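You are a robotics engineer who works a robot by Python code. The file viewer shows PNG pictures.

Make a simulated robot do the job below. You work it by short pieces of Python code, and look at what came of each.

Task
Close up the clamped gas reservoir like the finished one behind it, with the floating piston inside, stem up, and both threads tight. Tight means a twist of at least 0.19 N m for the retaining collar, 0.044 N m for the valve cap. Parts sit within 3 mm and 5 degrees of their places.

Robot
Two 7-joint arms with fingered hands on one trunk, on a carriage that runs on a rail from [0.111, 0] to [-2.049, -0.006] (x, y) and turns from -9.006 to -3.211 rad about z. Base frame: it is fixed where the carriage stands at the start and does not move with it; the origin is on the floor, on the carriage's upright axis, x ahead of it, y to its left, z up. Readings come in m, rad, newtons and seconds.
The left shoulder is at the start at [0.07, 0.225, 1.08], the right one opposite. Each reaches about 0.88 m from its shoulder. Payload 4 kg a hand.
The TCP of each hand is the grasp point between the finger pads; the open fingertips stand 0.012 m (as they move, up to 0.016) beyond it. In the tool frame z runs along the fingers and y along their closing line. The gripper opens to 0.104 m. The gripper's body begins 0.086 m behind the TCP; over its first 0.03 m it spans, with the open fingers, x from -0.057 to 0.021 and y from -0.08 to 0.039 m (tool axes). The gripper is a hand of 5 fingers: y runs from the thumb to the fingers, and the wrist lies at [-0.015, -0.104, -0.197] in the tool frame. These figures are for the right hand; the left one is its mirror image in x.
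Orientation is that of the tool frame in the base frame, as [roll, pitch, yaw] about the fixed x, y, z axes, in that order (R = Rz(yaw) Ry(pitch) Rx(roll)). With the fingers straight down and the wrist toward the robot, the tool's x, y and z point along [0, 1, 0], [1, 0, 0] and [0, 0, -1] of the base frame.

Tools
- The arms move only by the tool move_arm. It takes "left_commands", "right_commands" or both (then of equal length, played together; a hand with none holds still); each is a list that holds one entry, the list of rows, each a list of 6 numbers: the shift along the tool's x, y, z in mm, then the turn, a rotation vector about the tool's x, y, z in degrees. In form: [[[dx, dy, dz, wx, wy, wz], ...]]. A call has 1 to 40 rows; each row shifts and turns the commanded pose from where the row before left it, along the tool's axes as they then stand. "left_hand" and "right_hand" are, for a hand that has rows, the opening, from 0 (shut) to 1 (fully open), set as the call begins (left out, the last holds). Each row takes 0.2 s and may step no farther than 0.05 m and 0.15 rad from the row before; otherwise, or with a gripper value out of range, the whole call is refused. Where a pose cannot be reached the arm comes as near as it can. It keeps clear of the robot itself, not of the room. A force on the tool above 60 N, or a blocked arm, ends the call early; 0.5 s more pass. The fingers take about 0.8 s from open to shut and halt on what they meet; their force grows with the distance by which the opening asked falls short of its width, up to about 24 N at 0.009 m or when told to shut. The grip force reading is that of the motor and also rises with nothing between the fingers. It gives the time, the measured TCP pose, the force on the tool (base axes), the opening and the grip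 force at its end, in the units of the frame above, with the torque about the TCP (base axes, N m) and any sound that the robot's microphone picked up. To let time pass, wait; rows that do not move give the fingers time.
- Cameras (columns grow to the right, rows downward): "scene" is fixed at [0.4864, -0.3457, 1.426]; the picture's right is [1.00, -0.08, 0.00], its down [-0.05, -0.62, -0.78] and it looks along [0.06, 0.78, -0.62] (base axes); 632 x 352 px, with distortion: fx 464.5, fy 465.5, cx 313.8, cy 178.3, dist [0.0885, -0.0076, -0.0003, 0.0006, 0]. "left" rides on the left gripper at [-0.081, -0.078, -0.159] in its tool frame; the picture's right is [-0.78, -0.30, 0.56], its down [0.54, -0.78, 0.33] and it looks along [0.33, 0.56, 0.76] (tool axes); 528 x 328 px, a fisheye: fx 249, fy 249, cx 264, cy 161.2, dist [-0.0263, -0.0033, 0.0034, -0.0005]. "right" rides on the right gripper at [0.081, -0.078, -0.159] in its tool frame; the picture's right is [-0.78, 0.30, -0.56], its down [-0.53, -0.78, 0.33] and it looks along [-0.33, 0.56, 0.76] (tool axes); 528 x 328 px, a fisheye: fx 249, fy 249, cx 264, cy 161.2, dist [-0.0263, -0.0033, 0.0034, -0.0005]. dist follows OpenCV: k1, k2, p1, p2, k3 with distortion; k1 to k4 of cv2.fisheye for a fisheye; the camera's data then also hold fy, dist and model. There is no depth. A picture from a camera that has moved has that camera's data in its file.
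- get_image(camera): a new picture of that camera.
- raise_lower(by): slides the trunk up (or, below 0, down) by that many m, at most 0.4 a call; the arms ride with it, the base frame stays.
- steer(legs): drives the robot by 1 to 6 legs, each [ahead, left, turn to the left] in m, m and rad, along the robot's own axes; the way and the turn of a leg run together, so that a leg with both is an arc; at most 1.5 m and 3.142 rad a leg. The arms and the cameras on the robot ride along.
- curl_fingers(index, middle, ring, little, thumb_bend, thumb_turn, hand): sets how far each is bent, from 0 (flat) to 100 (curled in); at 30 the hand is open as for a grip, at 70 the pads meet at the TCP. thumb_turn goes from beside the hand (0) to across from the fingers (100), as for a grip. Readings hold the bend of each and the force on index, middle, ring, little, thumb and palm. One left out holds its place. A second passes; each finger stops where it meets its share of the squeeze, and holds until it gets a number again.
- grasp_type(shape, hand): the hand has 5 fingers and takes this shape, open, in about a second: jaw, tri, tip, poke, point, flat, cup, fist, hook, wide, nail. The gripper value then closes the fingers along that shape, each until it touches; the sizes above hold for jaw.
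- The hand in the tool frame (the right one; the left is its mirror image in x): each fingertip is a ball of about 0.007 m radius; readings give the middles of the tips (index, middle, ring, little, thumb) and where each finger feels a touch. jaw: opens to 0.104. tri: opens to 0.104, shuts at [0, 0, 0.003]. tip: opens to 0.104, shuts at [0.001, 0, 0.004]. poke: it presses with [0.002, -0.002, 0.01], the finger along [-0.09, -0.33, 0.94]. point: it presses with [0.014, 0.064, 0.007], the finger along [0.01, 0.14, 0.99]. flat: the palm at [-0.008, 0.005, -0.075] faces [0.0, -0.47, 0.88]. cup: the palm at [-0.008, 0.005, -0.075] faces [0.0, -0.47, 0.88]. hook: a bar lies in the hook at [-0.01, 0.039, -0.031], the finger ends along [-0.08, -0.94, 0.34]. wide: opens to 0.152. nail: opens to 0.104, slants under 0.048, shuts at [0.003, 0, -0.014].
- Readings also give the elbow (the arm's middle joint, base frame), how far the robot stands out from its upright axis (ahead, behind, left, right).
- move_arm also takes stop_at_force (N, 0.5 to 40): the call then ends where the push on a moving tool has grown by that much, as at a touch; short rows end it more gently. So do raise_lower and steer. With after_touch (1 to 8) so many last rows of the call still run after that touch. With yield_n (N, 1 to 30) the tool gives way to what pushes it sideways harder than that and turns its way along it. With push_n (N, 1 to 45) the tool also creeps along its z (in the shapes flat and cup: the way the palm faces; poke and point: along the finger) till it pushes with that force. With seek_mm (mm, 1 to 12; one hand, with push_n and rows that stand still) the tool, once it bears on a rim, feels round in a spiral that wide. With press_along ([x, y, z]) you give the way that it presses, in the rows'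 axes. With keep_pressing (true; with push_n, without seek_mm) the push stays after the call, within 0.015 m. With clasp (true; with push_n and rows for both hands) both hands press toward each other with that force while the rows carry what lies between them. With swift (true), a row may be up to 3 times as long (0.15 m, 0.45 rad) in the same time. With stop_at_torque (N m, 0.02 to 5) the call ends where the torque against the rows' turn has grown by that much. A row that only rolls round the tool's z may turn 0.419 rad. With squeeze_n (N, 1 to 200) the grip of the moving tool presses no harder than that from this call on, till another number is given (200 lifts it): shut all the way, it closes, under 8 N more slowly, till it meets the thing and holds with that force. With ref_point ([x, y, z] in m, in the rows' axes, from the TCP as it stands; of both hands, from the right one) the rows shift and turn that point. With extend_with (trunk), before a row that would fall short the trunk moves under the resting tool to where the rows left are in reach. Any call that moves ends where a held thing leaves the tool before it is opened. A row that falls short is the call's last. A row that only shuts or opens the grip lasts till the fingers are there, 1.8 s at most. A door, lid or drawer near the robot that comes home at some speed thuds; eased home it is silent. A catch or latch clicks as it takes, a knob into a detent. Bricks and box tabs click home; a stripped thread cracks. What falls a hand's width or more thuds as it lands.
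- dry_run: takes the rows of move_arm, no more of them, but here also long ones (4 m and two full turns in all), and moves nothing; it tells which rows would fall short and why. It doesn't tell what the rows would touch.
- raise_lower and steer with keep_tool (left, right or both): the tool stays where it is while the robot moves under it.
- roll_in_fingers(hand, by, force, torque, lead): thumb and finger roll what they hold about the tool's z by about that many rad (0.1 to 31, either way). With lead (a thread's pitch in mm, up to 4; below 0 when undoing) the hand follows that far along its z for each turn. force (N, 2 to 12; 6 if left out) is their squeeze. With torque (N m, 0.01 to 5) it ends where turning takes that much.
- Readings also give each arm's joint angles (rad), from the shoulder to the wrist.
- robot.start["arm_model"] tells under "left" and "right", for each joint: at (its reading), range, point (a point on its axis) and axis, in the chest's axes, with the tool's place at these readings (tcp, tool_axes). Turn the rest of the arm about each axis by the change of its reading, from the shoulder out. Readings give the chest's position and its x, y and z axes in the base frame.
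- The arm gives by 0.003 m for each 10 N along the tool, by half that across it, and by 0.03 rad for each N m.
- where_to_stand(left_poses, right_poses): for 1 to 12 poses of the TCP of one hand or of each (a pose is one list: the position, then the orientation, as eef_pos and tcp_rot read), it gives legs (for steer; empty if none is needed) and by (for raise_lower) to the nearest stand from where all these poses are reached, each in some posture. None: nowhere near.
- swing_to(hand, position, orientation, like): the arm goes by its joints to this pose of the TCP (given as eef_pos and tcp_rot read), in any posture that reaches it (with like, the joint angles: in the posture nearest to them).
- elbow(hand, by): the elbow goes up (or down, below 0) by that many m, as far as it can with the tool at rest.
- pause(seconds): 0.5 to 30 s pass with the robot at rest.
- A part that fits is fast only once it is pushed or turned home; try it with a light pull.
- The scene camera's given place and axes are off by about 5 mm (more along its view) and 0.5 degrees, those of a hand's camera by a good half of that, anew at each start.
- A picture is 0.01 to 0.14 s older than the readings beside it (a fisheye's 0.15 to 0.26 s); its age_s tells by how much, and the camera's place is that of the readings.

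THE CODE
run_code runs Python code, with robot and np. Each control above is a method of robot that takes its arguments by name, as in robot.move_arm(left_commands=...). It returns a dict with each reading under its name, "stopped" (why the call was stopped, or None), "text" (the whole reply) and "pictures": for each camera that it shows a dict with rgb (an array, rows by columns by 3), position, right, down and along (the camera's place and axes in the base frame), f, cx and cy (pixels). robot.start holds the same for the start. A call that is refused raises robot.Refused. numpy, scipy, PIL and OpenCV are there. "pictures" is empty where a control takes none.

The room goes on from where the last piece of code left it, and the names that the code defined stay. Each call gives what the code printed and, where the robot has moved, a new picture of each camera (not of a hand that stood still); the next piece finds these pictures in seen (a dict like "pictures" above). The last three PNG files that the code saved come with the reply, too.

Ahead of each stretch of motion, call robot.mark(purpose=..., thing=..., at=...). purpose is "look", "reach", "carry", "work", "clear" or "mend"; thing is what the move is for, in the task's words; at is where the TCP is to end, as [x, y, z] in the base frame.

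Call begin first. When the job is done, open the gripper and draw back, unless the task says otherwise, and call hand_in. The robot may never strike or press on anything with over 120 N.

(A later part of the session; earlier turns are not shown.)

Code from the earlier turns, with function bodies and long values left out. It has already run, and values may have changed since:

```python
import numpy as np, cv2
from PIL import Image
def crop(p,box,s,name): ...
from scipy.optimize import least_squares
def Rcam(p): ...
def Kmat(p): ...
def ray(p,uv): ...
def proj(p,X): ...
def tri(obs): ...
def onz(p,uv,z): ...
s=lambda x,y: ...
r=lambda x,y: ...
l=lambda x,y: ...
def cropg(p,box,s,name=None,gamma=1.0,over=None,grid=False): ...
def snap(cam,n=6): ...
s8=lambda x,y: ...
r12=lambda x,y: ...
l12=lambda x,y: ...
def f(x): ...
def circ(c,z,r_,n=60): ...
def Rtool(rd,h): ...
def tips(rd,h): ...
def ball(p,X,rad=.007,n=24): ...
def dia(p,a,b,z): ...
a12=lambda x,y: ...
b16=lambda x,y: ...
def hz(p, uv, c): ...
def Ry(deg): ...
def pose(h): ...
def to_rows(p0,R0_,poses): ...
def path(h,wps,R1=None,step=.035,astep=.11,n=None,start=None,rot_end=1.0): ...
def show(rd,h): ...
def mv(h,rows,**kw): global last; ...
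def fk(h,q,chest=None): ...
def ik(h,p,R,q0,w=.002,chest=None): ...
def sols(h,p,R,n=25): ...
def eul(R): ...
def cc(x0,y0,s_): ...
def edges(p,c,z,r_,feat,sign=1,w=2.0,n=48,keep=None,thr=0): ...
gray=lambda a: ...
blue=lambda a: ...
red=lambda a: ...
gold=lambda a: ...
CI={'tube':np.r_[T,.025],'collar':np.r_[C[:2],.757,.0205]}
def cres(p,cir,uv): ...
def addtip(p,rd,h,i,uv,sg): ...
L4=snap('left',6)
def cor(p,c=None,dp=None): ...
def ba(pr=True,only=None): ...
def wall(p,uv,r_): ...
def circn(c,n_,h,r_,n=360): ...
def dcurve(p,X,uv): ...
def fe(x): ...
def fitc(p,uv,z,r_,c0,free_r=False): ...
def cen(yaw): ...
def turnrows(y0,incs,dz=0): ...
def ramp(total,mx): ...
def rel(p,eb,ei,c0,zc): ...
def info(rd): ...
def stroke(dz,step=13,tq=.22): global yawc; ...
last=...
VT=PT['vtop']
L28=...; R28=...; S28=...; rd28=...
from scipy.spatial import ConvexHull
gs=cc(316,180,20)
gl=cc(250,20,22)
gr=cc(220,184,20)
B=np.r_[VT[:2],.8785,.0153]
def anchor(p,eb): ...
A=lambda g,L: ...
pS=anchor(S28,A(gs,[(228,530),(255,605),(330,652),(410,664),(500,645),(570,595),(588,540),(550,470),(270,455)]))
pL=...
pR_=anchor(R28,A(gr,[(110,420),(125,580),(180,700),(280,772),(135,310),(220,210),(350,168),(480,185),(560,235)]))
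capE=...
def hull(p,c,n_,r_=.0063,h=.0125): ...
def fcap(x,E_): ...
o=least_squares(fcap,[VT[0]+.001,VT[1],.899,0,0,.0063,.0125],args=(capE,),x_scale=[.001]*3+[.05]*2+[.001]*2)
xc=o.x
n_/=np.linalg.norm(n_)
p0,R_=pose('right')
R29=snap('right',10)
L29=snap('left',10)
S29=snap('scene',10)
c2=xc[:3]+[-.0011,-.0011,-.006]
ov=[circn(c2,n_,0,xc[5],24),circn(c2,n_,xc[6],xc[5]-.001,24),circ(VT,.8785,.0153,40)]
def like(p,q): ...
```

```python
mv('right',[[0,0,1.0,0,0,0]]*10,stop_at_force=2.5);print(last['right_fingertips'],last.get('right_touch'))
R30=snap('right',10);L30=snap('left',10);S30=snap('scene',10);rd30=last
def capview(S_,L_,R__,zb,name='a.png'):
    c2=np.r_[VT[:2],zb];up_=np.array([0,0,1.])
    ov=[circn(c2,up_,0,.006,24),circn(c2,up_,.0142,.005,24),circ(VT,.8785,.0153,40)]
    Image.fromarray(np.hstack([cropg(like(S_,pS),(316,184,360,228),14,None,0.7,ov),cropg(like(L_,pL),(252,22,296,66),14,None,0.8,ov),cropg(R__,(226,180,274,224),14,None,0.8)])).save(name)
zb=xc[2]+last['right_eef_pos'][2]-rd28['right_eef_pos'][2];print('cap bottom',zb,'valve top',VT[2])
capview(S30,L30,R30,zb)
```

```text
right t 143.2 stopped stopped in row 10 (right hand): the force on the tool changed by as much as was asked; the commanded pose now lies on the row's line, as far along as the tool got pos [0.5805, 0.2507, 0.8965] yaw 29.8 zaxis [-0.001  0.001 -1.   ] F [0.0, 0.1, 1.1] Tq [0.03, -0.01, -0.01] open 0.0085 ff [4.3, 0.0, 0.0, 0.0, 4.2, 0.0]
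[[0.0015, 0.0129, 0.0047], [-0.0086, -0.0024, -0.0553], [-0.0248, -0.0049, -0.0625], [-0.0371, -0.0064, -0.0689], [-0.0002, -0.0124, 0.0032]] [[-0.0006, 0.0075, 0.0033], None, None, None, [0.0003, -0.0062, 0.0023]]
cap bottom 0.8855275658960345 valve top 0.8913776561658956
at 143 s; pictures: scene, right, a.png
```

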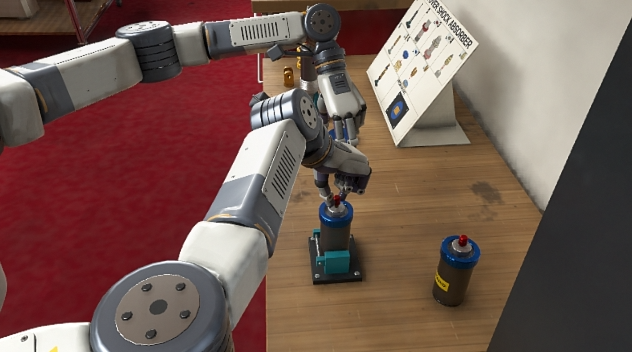

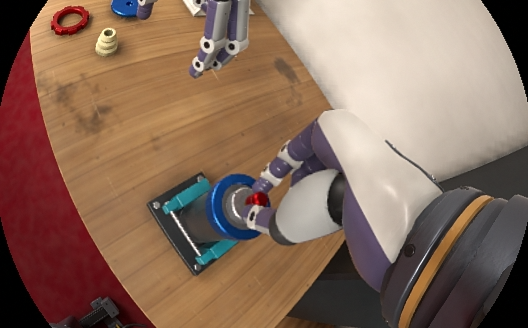

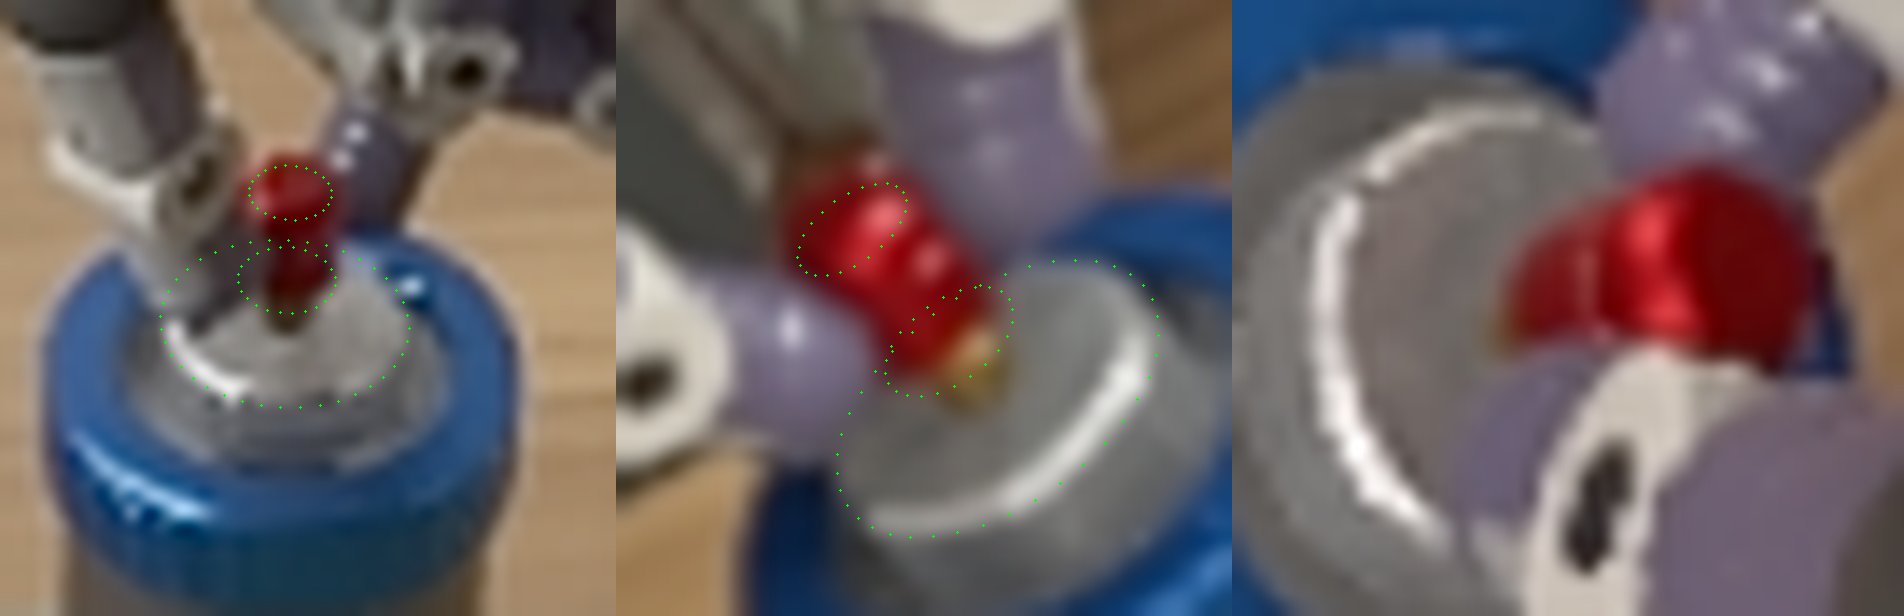

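```python
robot.mark(purpose='work',thing='valve cap',at=[float(VT[0]),float(VT[1]),0.893])
last=robot.roll_in_fingers(hand='right',by=12.5,force=7,torque=0.065,lead=1.0);show(last,'right')
print([l_ for l_ in last['text'].split('\n') if not l_.startswith(('left_','clock','trunk','robot x','stands','chest'))])
R31=snap('right',10);L31=snap('left',10);S31=snap('scene',10);rd31=last
capview(S31,L31,R31,.8825)
```

```text
right t 173.3 stopped None pos [0.5802, 0.2505, 0.8954] yaw 29.8 zaxis [-0.001  0.001 -1.   ] F [-0.5, 0.1, 0.5] Tq [-0.02, -0.01, 0.01] open 0.0149 ff [0.0, 0.1, 0.0, 0.0, 0.1, 0.0]
['right_eef_pos: [0.5802, 0.2505, 0.8954]', 'right_tcp_rot: [-3.141, -0.001, 2.091]', 'right_ft_force: [-0.5, 0.1, 0.5]', 'right_wrist_torque: [-0.02, -0.01, 0.01]', 'right_opening: 0.0149', 'right_grasp_force: 0.1', 'right_shape: tip', 'right_bend: [64.0, 94.0, 96.0, 97.0, 67.0, 100.0]', 'right_finger forces: [0.0, 0.1, 0.0, 0.0, 0.1, 0.0]', 'right_fingertips: [[0.005, 0.0162, 0.0045], [-0.0084, -0.0029, -0.0488], [-0.0254, -0.0061, -0.0561], [-0.0371, -0.0071, -0.063], [-0.0045, -0.0151, 0.004]]', 'right_joint angles: [1.571, -0.267, -1.527, 1.035, -2.072, 1.162, -2.271]', 'right_elbow: [0.3925, -0.1148, 1.0811]', 'fingers rolled: 12.514', 'strokes: 15']
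at 173 s; pictures: scene, right, a.png
```

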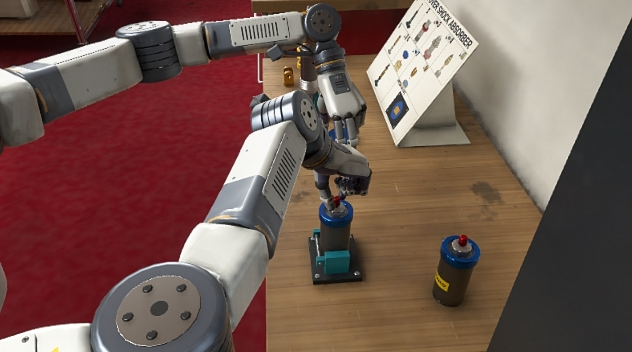

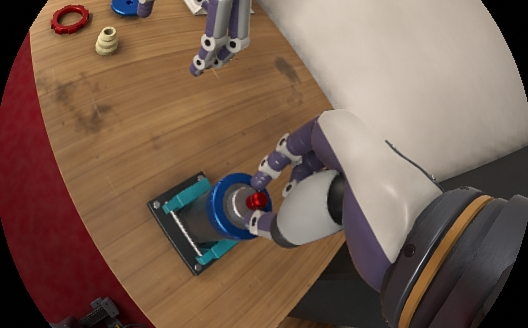

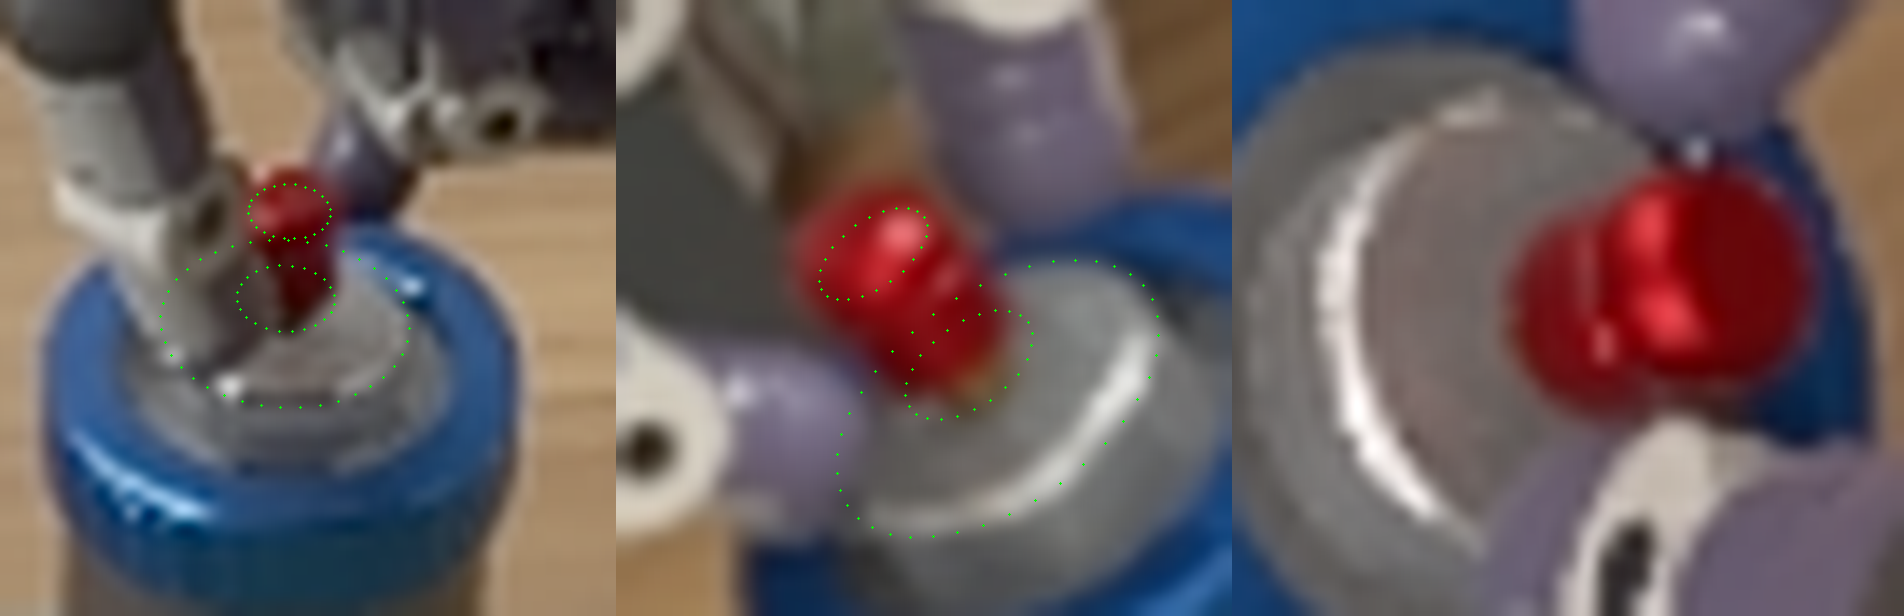

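```python
last=robot.roll_in_fingers(hand='right',by=22,force=7,torque=0.065,lead=1.0);show(last,'right')
print([l_ for l_ in last['text'].split('\n') if not l_.startswith(('left_','clock','trunk','robot x','stands','chest'))])
R32=snap('right',10);L32=snap('left',10);S32=snap('scene',10);rd32=last
capview(S32,L32,R32,.8825)
```

```text
right t 199.8 stopped the wrist has no room to roll pos [0.581, 0.2513, 0.8922] yaw 30.1 zaxis [-0.    -0.003 -1.   ] F [0.3, -0.4, 0.1] Tq [0.0, -0.05, 0.0] open 0.0057 ff [9.3, 0.1, 0.0, 0.0, 8.7, 0.0]
['right_eef_pos: [0.581, 0.2513, 0.8922]', 'right_tcp_rot: [-3.14, 0.002, 2.097]', 'right_ft_force: [0.3, -0.4, 0.1]', 'right_mean force: [1.66, 0.68, -0.02]', 'right_wrist_torque: [0.0, -0.05, 0.0]', 'right_opening: 0.0057', 'right_grasp_force: 8.8', 'right_shape: tip', 'right_bend: [66.0, 100.0, 100.0, 100.0, 67.0, 100.0]', 'right_finger forces: [9.3, 0.1, 0.0, 0.0, 8.7, 0.0]', 'right_fingertips: [[0.0015, 0.01, 0.0048], [-0.0093, -0.0018, -0.0576], [-0.0248, -0.0049, -0.0654], [-0.0367, -0.006, -0.0702], [-0.0012, -0.0125, 0.0035]]', 'right_touch: [[0.0014, 0.0055, 0.0042], -, -, -, [0.0002, -0.0071, 0.0013]]', 'right_joint angles: [1.569, -0.267, -1.531, 1.031, -2.07, 1.157, -2.279]', 'right_elbow: [0.3918, -0.1184, 1.0778]', 'fingers rolled: 7.121', 'strokes: 9', 'stopped: the wrist has no room to roll']
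at 200 s; pictures: scene, right, a.png
```

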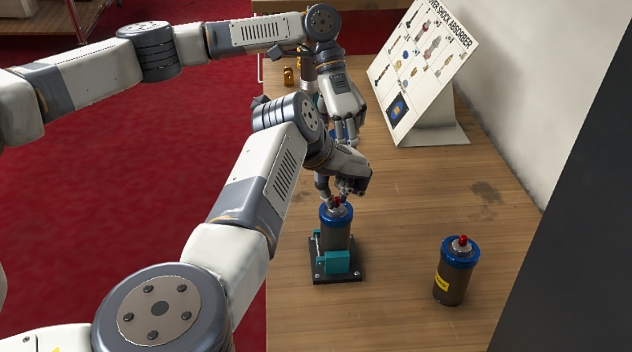

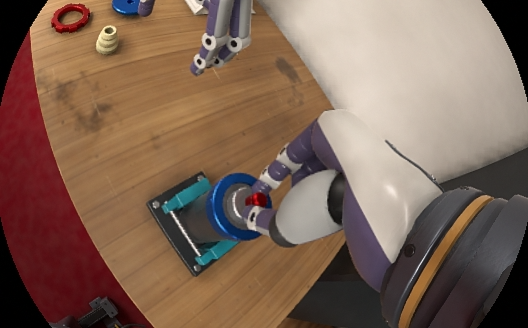

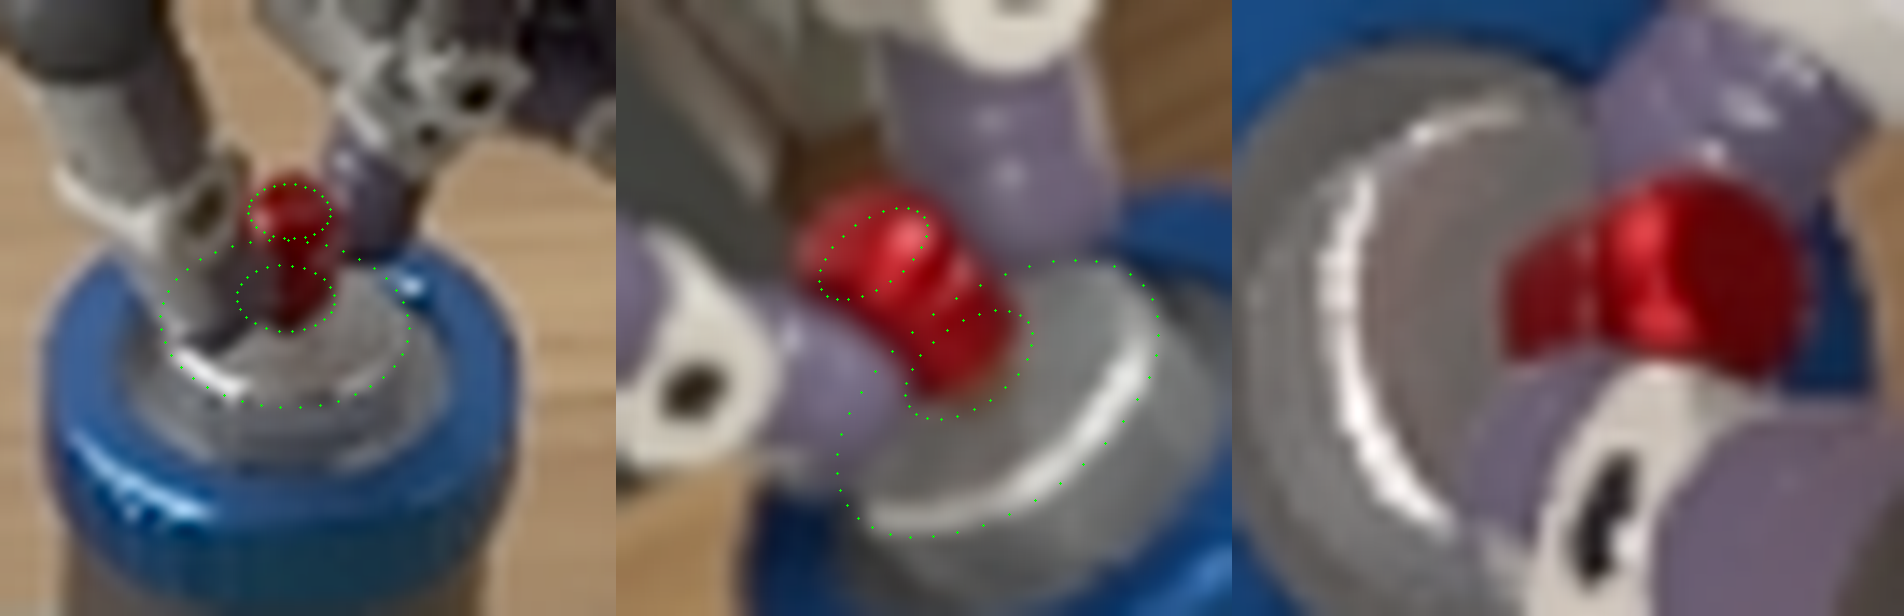

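```python
g=cc(215,15,9);pF=cor(L4)
ebF=np.array([g(*a) for a in[(175,440),(190,510),(240,548),(310,553),(400,525),(500,448),(585,345),(628,240),(610,175),(540,142),(460,155),(210,340)]])
ecF=np.array([g(*a) for a in[(82,175),(105,115),(160,62),(220,38),(275,52),(330,110),(380,165),(424,215),(408,272),(350,330),(280,360),(235,340),(165,270),(105,220)]])
def capfit(p,eb,ec,c0,zb):
    def f_(x):
        H=hull(p,np.r_[x[:2],zb+x[2]],np.array([0,0,1.]),x[3],x[4]).equations
        return np.r_[cres(p,np.r_[x[:2],zb,.0153],eb),(ec@H[:,:2].T+H[:,2]).max(1)]
    o=least_squares(f_,np.r_[c0[:2],.004,.006,.014],x_scale=.001);x=o.x
    print('gap %.2f r %.2f h %.2f top %.2f rms %.2f'%(x[2]*1e3,x[3]*1e3,x[4]*1e3,(x[2]+x[4])*1e3,np.sqrt((o.fun**2).mean())))
capfit(pF,ebF,ecF,CI['fin'],CI['fin'][2]+.0062)
cropg(L32,(256,26,296,68),24,'b.png',0.8);cropg(R32,(226,180,274,224),22,'c.png',0.8)
print(robot.dry_run(right_commands=[[[0,0,0,0,0,5]]*12])['text'].split('\n')[0])
print(robot.dry_run(right_commands=[[[0,0,0,0,0,-10]]*10])['text'].split('\n')[0])
q=np.array(last['right_joint angles'])
for yaw in (30,45,60,75,90,105):
    q,e=ik('right',np.array(last['right_eef_pos']),Ry(yaw),q);print(yaw,q.round(2),round(e,4))
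```

```text
gap 5.57 r 6.15 h 14.33 top 19.90 rms 0.28
right hand would fall short: row 6, 7, 8, 9, 10, 11, 12 (row 6: the arm would meet the robot's body; short by 0.0 m and 0.087 rad; no clear posture reaches the last pose from here; it does with the tool turned by [0.506, 0.14, 0.0] rad about the base axes; with extend_with the robot looks for a place from which the rows are in reach)
right hand would fall short: row 4, 5, 6, 7, 8, 9, 10 (row 4: joint 7 at its end (1 is at the shoulder); short by 0.0 m and 0.157 rad; no clear posture reaches the last pose from here; with extend_with the robot looks for a place from which the rows are in reach)
30 [ 1.57 -0.27 -1.53  1.03 -2.07  1.15 -2.27] 0.0
45 [ 1.53 -0.23 -1.48  1.02 -1.96  1.06 -2.61] 0.0
60 [ 1.52 -0.22 -1.45  0.95 -1.77  1.01 -3.  ] 0.0
75 [ 1.67 -0.15 -1.72  1.12 -1.57  0.77 -3.  ] 0.1898
90 [ 1.77 -0.12 -1.87  1.26 -1.57  0.59 -3.  ] 0.3838
105 [ 1.93 -0.14 -2.11  1.39 -1.57  0.27 -3.  ] 0.5624
at 200 s; pictures: scene, b.png, c.png
```

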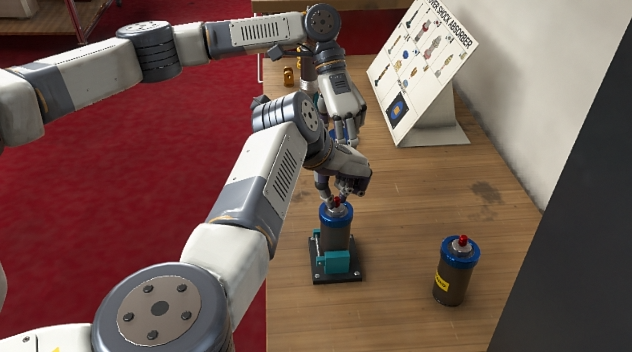

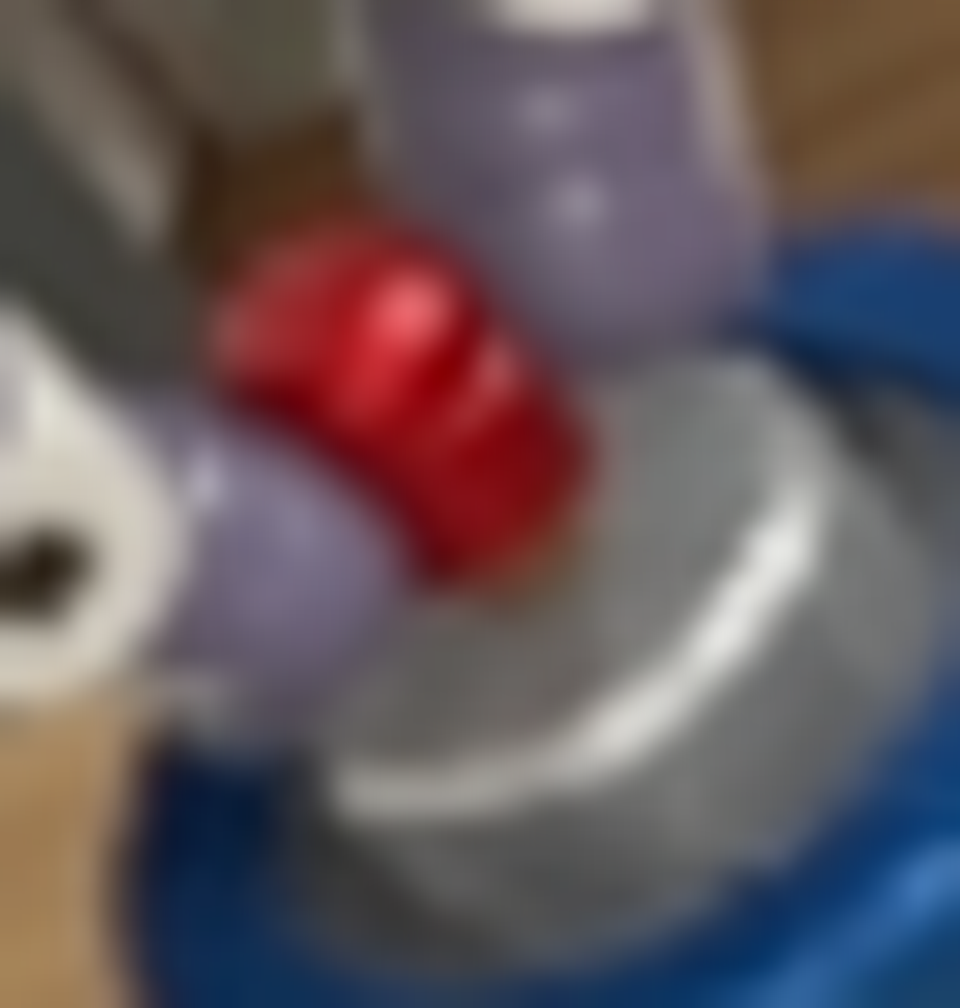

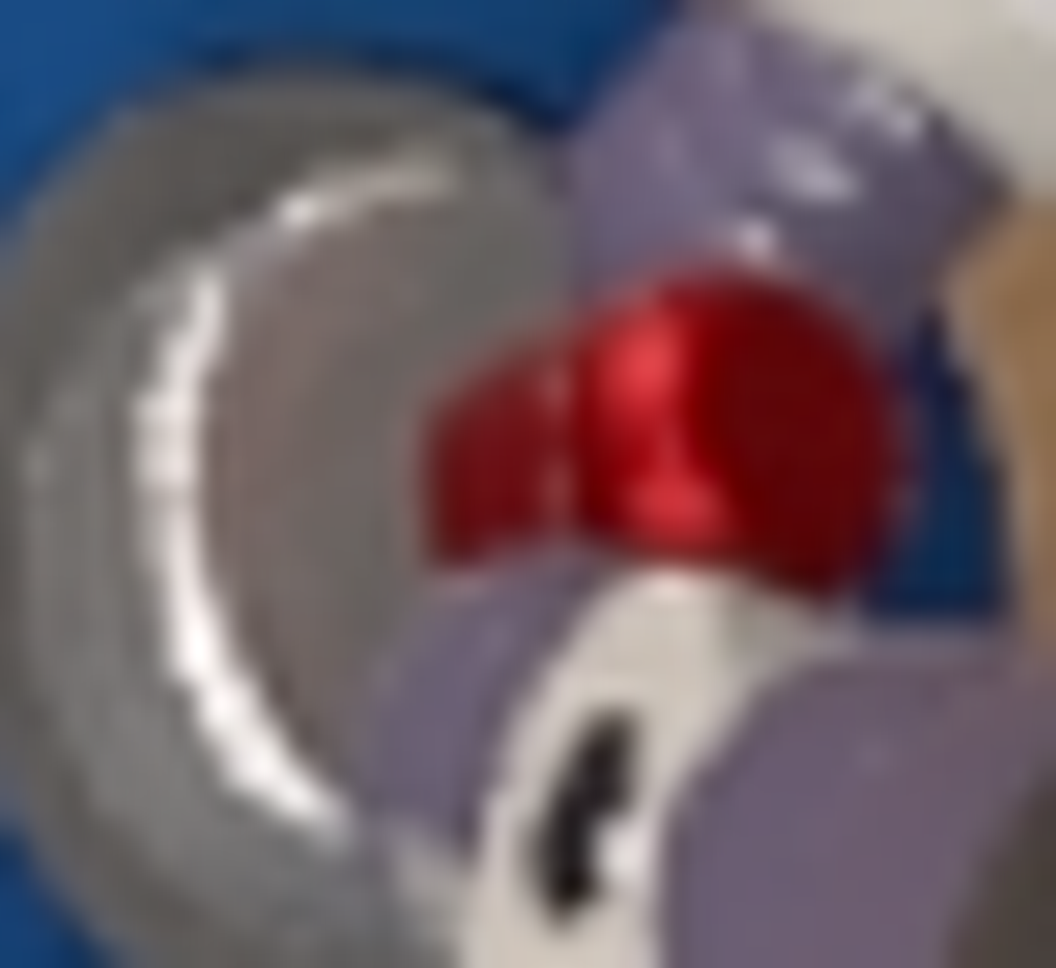

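```python
mv('right',[[0]*6],right_hand=0.0,squeeze_n=16);print(last['right_fingertips'],last.get('right_touch'))
mv('right',[[0,0,0,0,0,1.8]]*13,stop_at_torque=0.065,ref_point=[.0005,-.0006,0]);print(last['right_fingertips'],last.get('right_touch'))
print([l_ for l_ in last['text'].split('\n') if not l_.startswith(('left_','right_','clock','trunk','robot x','stands','chest'))])
```

```text
right t 200.5 stopped None pos [0.58, 0.2525, 0.8926] yaw 30.3 zaxis [ 0.    -0.002 -1.   ] F [0.1, 2.7, 0.4] Tq [0.01, -0.03, 0.01] open 0.0058 ff [16.4, 0.0, 0.1, 0.1, 15.1, 0.0]
[[0.0027, 0.0101, 0.0043], [-0.0086, -0.0033, -0.0595], [-0.0242, -0.0034, -0.065], [-0.0367, -0.006, -0.0702], [-0.0012, -0.0125, 0.0035]] [[-0.0002, 0.006, 0.0034], None, None, None, [-0.0011, -0.0076, 0.0025]]
right t 204.9 stopped None pos [0.581, 0.2528, 0.8937] yaw 7.6 zaxis [ 0.002  0.004 -1.   ] F [1.6, 5.9, 0.4] Tq [0.02, -0.03, 0.02] open 0.0043 ff [14.2, 0.1, 0.0, 0.0, 9.6, 0.1]
[[0.0005, 0.0088, 0.0039], [-0.0086, -0.0033, -0.0595], [-0.0242, -0.0034, -0.065], [-0.0375, -0.0061, -0.0719], [0.0055, -0.0102, 0.0025]] [[0.0, 0.0048, 0.0037], None, None, None, [0.0017, -0.006, 0.003]]
["right joints allow a turn about the tool's z of: [0.0, -0.873]", 'heard: pop']
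at 205 s; pictures: scene, right
```

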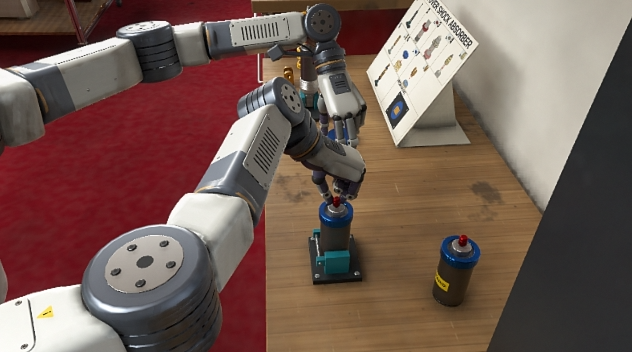

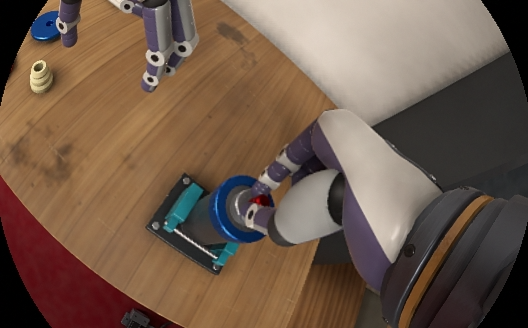

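```python
print(last['text'])
R33=snap('right',10);L33=snap('left',10);S33=snap('scene',10);rd33=last
capview(S33,L33,R33,.884)
cropg(L33,(245,10,325,90),12,'b.png',0.8);cropg(R33,(200,165,290,255),11,'c.png',0.8)
```

```text
clock: 204.9
left_eef_pos: [0.5989, 0.4314, 0.8861]
left_tcp_rot: [3.139, 0.001, 0.319]
left_ft_force: [0.0, -0.4, -0.1]
left_wrist_torque: [0.0, -0.04, -0.01]
left_opening: 0.0788
left_grasp_force: 0.1
left_shape: tri
left_bend: [40.0, 40.0, 95.0, 96.0, 40.0, 99.0]
left_finger forces: [0.0, 0.0, 0.0, 0.0, 0.1, 0.1]
left_fingertips: [[-0.0091, 0.0458, 0.004], [0.0092, 0.0463, 0.0047], [0.025, -0.0067, -0.0557], [0.0354, -0.0081, -0.0618], [0.0003, -0.0466, 0.0035]]
left_joint angles: [1.415, 1.023, -1.272, 1.011, 2.033, -1.478, -1.283]
left_elbow: [0.2616, 0.5059, 1.0583]
right_eef_pos: [0.581, 0.2528, 0.8937]
right_tcp_rot: [3.139, -0.004, 1.703]
right_ft_force: [1.6, 5.9, 0.4]
right_wrist_torque: [0.02, -0.03, 0.02]
right_opening: 0.0043
right_grasp_force: 16.3
right_shape: tip
right_bend: [67.0, 100.0, 100.0, 100.0, 67.0, 100.0]
right_finger forces: [14.2, 0.1, 0.0, 0.0, 9.6, 0.1]
right_fingertips: [[0.0005, 0.0088, 0.0039], [-0.0086, -0.0033, -0.0595], [-0.0242, -0.0034, -0.065], [-0.0375, -0.0061, -0.0719], [0.0055, -0.0102, 0.0025]]
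right_touch: [[0.0, 0.0048, 0.0037], -, -, -, [0.0017, -0.006, 0.003]]
right_joint angles: [1.6, -0.379, -1.578, 0.937, -2.149, 1.34, -1.883]
right_elbow: [0.3743, -0.0788, 1.0898]
right joints allow a turn about the tool's z of: [0.0, -0.873]
trunk travel left (down, up): [-0.575, 0.365]
robot x, y, heading: [-0.0021, -0.0008, 0.0]
stands out: [0.666, 2.269, 0.59, 0.296]
chest position: [0.0002, 0.0006, 1.0802]
chest axes: [[1.0, 0.0002, -0.0005], [-0.0002, 1.0, -0.0007], [0.0005, 0.0007, 1.0]]
heard: pop
at 205 s; pictures: a.png, b.png, c.png
```

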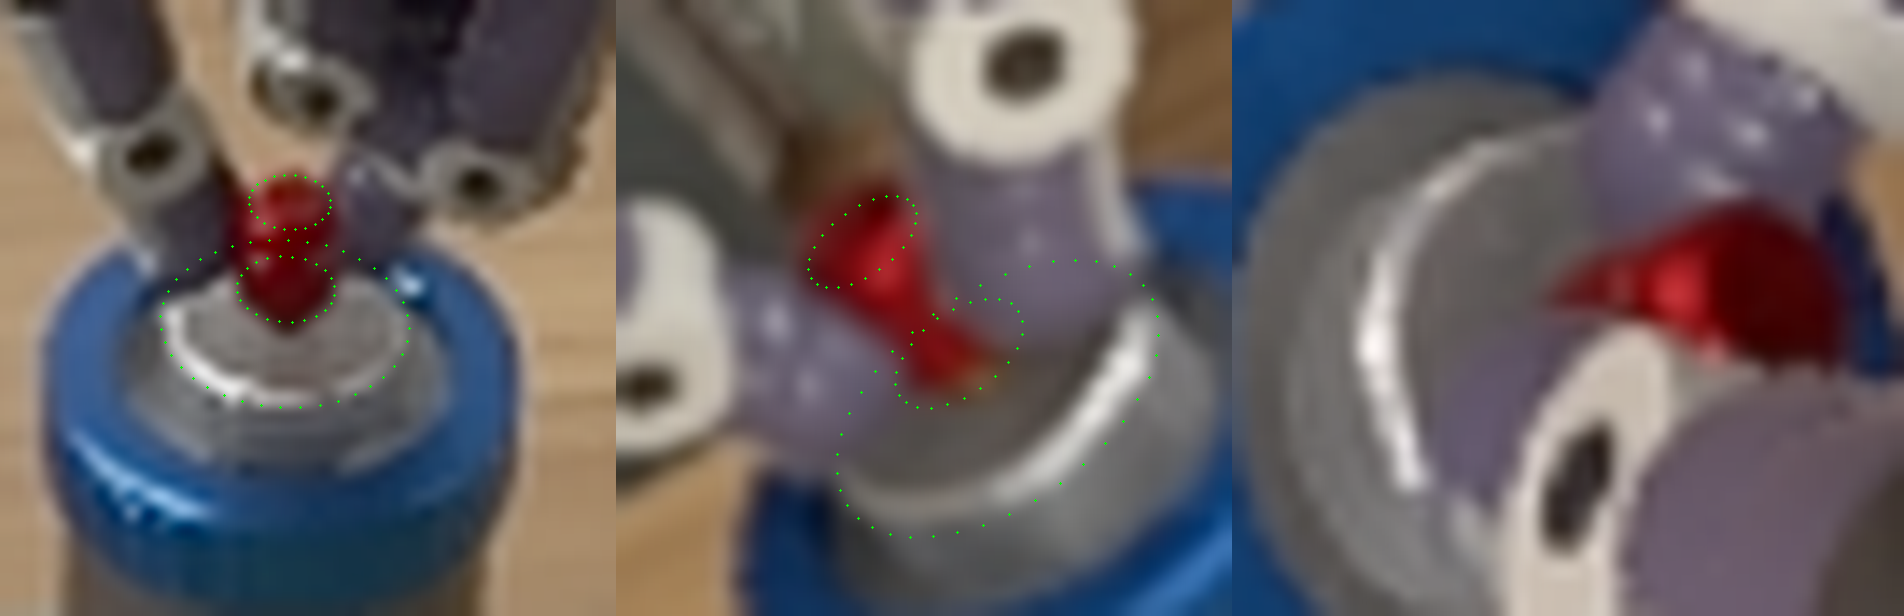

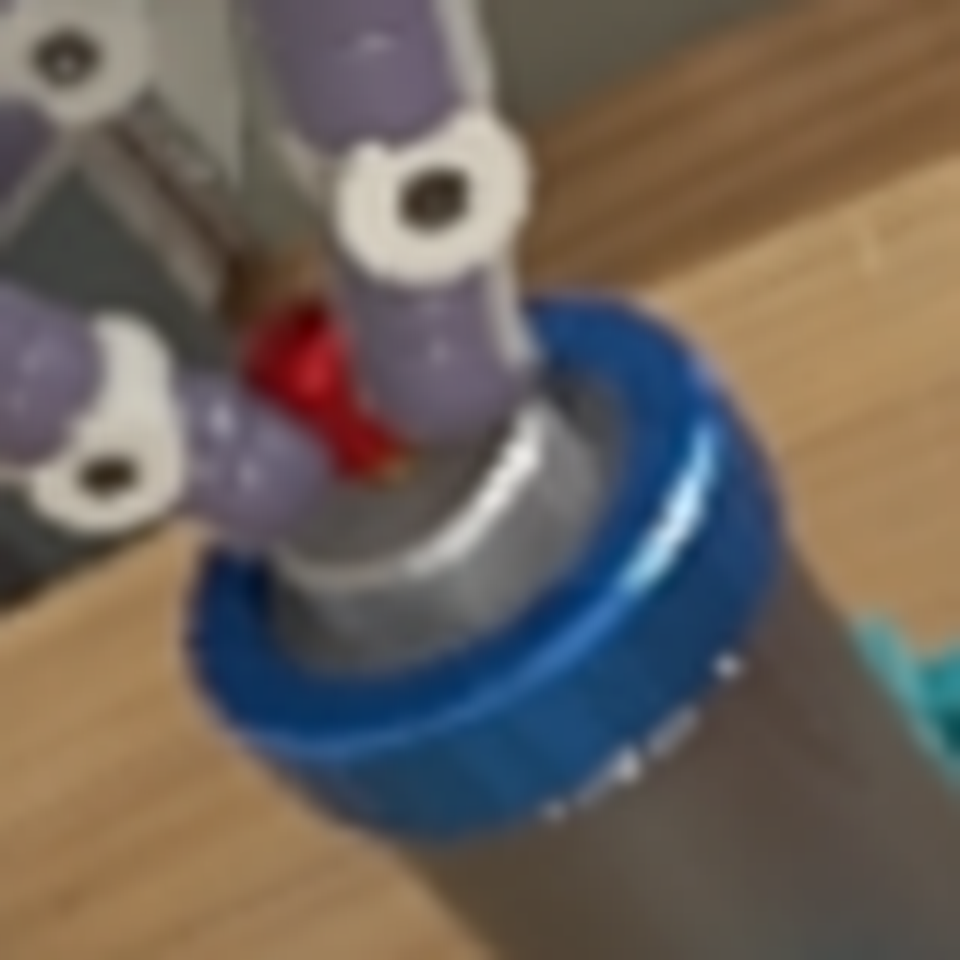

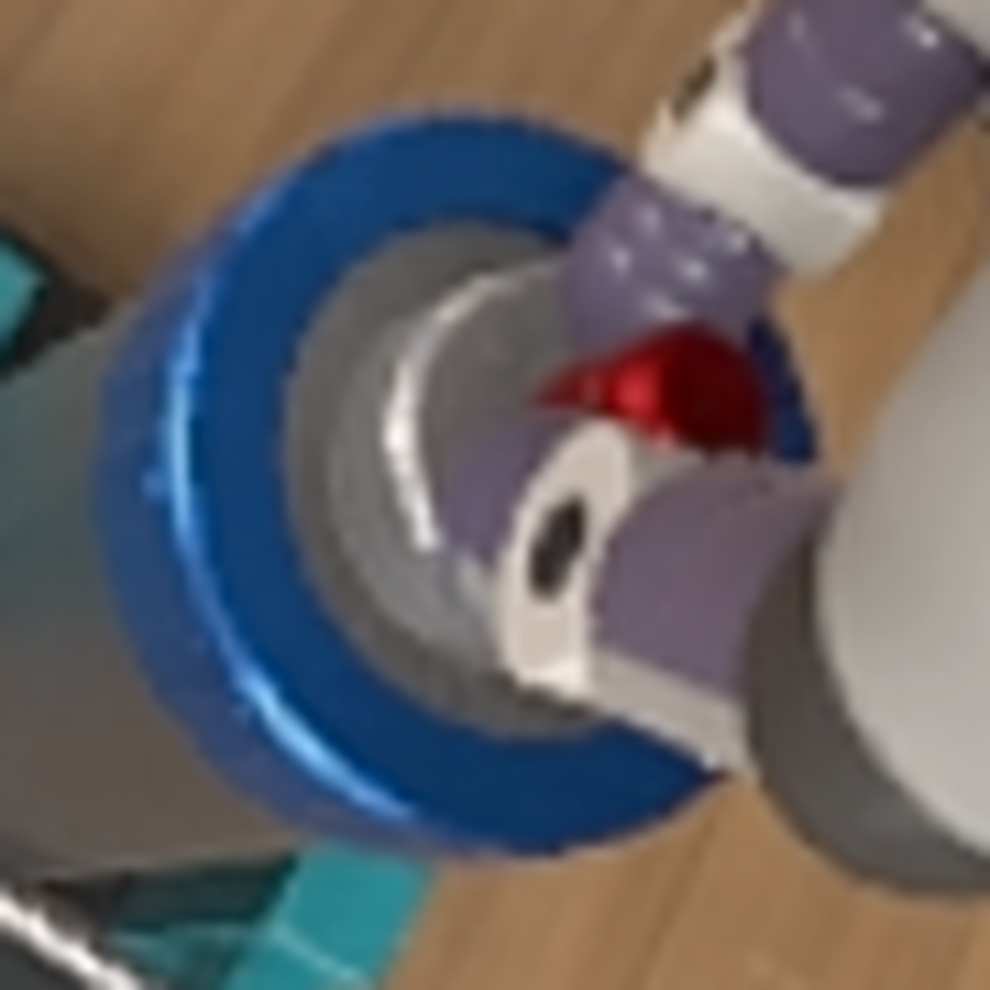

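```python
robot.mark(purpose='mend',thing='valve cap',at=[0.580,0.251,0.893])
p0,R_=pose('right')
rows=[[0]*6]*2+path('right',[(0.5802,0.2514,0.8930)],Ry(54),astep=.13)
txt=robot.dry_run(right_commands=[rows])['text'].split('\n')[0];print(txt)
if txt.startswith('every'):
    mv('right',rows+[[0]*6]*2,right_hand=0.19,squeeze_n=12);print(last['right_fingertips'])
    print([l_ for l_ in last['text'].split('\n') if not l_.startswith(('left_','right_','clock','trunk','robot x','stands','chest'))])
    R34=snap('right',10);L34=snap('left',10);S34=snap('scene',10);rd34=last
    capview(S34,L34,R34,.884)
    cropg(R34,(220,168,280,236),16,'c.png',0.8)
```

```text
every row is in reach
right t 208.5 stopped None pos [0.5796, 0.2502, 0.8941] yaw 53.4 zaxis [ 0.004 -0.008 -1.   ] F [0.1, 1.1, 0.3] Tq [0.08, -0.01, -0.04] open 0.0179 ff [0.0, 0.0, 0.0, 0.0, 0.0, 0.0]
[[-0.0001, 0.0186, 0.004], [-0.0086, -0.0035, -0.0481], [-0.0254, -0.0073, -0.0553], [-0.0358, -0.0082, -0.0626], [-0.0003, -0.019, 0.0039]]
["right joints allow a turn about the tool's z of: [0.698, 0.0]"]
at 208 s; pictures: scene, right, a.png, c.png
```

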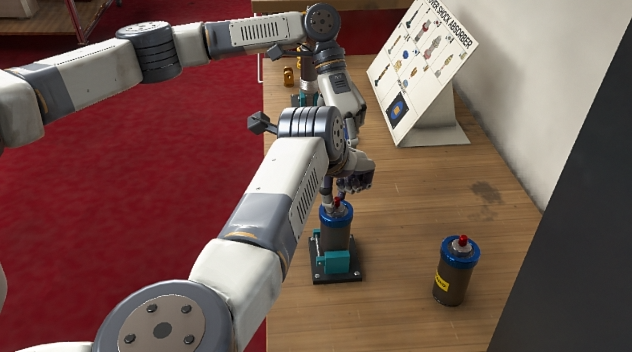

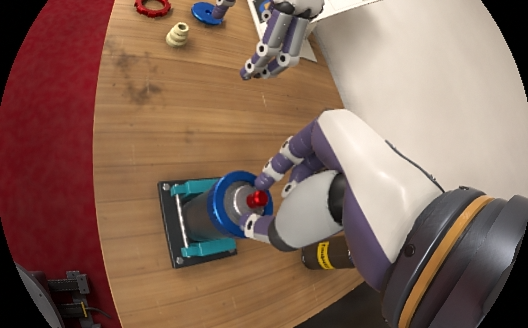

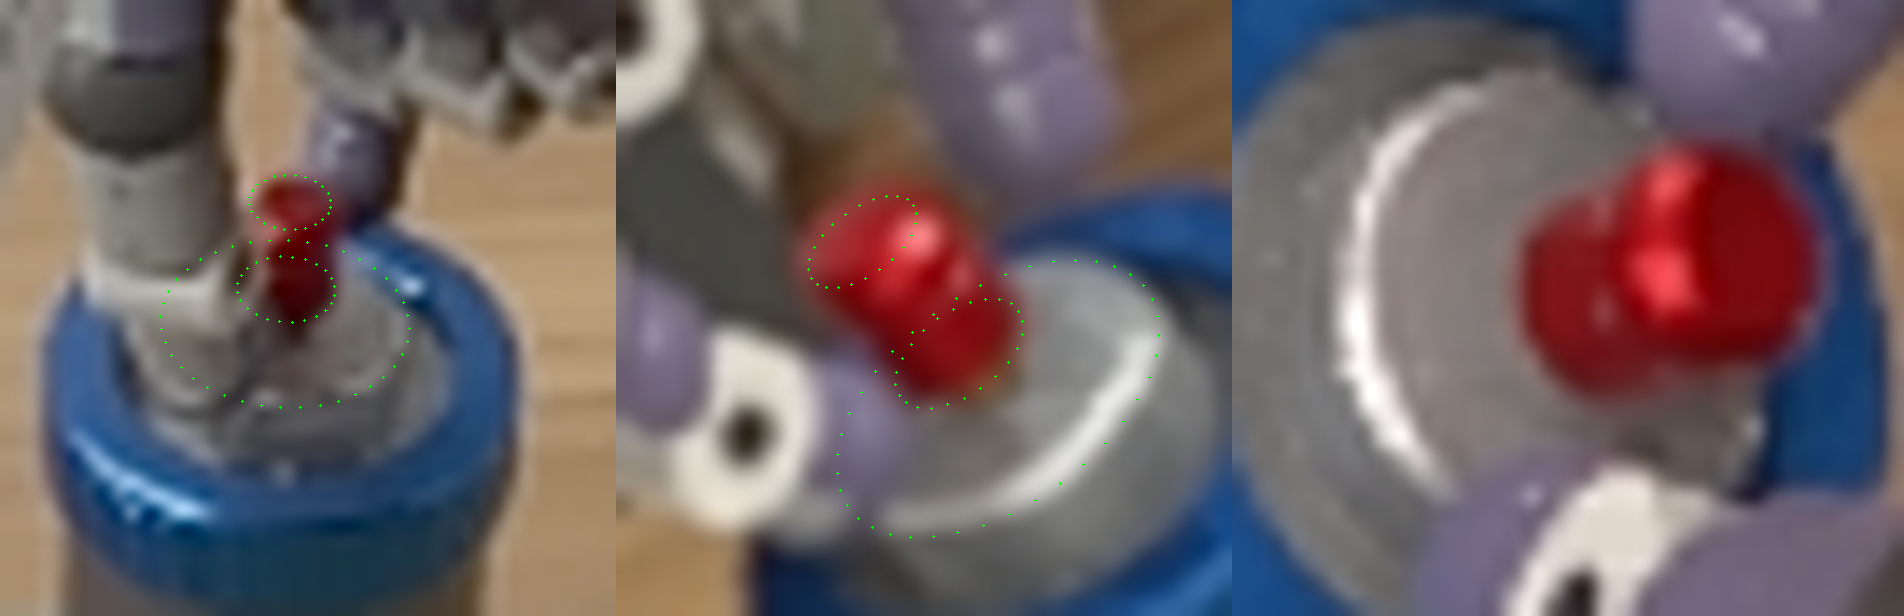

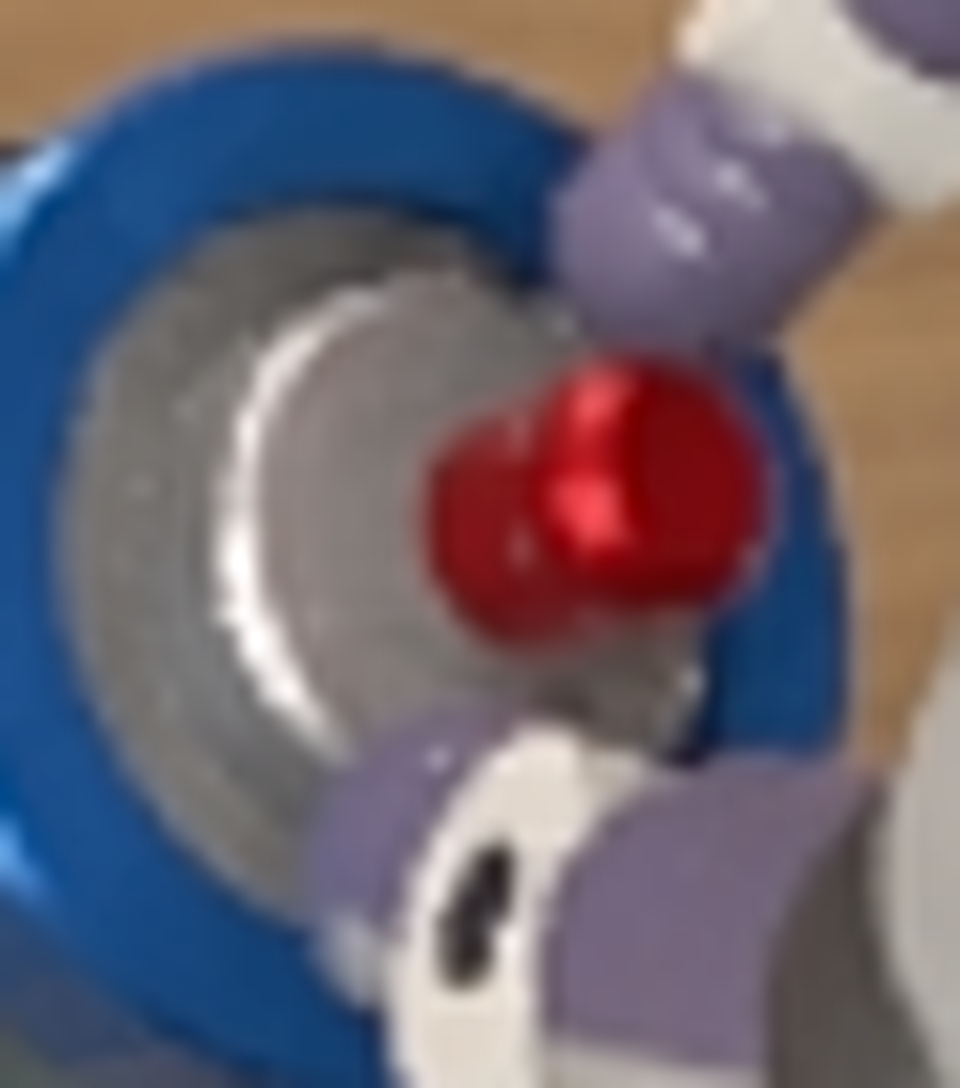

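```python
robot.mark(purpose='work',thing='valve cap',at=[0.580,0.251,0.893])
mv('right',[[0,1.2,.5,0,0,0]])
last=robot.roll_in_fingers(hand='right',by=3.0,force=12,torque=0.055,lead=1.0);show(last,'right')
print([l_ for l_ in last['text'].split('\n') if not l_.startswith(('left_','clock','trunk','robot x','stands','chest'))])
R35=snap('right',10);L35=snap('left',10);S35=snap('scene',10);rd35=last
capview(S35,L35,R35,.884)
```

```text
right t 208.8 stopped None pos [0.5812, 0.2508, 0.8918] yaw 53.4 zaxis [ 0.001 -0.008 -1.   ] F [-1.1, -0.6, 1.0] Tq [-0.04, 0.0, 0.0] open 0.0179 ff [0.1, 0.0, 0.0, 0.0, 0.0, 0.1]
right t 216.1 stopped None pos [0.5798, 0.2517, 0.8915] yaw 53.6 zaxis [-0.    -0.007 -1.   ] F [0.2, 0.4, -0.4] Tq [0.0, -0.03, -0.01] open 0.0175 ff [0.1, 0.0, 0.1, 0.0, 0.1, 0.0]
['right_eef_pos: [0.5798, 0.2517, 0.8915]', 'right_tcp_rot: [-3.136, 0.004, 2.506]', 'right_ft_force: [0.2, 0.4, -0.4]', 'right_mean force: [0.71, 0.02, 0.11]', 'right_wrist_torque: [0.0, -0.03, -0.01]', 'right_opening: 0.0175', 'right_grasp_force: 0.0', 'right_shape: tip', 'right_bend: [62.0, 95.0, 97.0, 98.0, 64.0, 100.0]', 'right_finger forces: [0.1, 0.0, 0.1, 0.0, 0.1, 0.0]', 'right_fingertips: [[0.0013, 0.0167, 0.0045], [-0.009, -0.0028, -0.0507], [-0.0255, -0.0066, -0.0579], [-0.0364, -0.0075, -0.0645], [0.0013, -0.0158, 0.0025]]', 'right_joint angles: [1.566, -0.215, -1.524, 0.991, -1.798, 0.995, -2.817]', 'right_elbow: [0.399, -0.1328, 1.0768]', 'fingers rolled: 3.403', 'strokes: 2']
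at 216 s; pictures: scene, a.png
```

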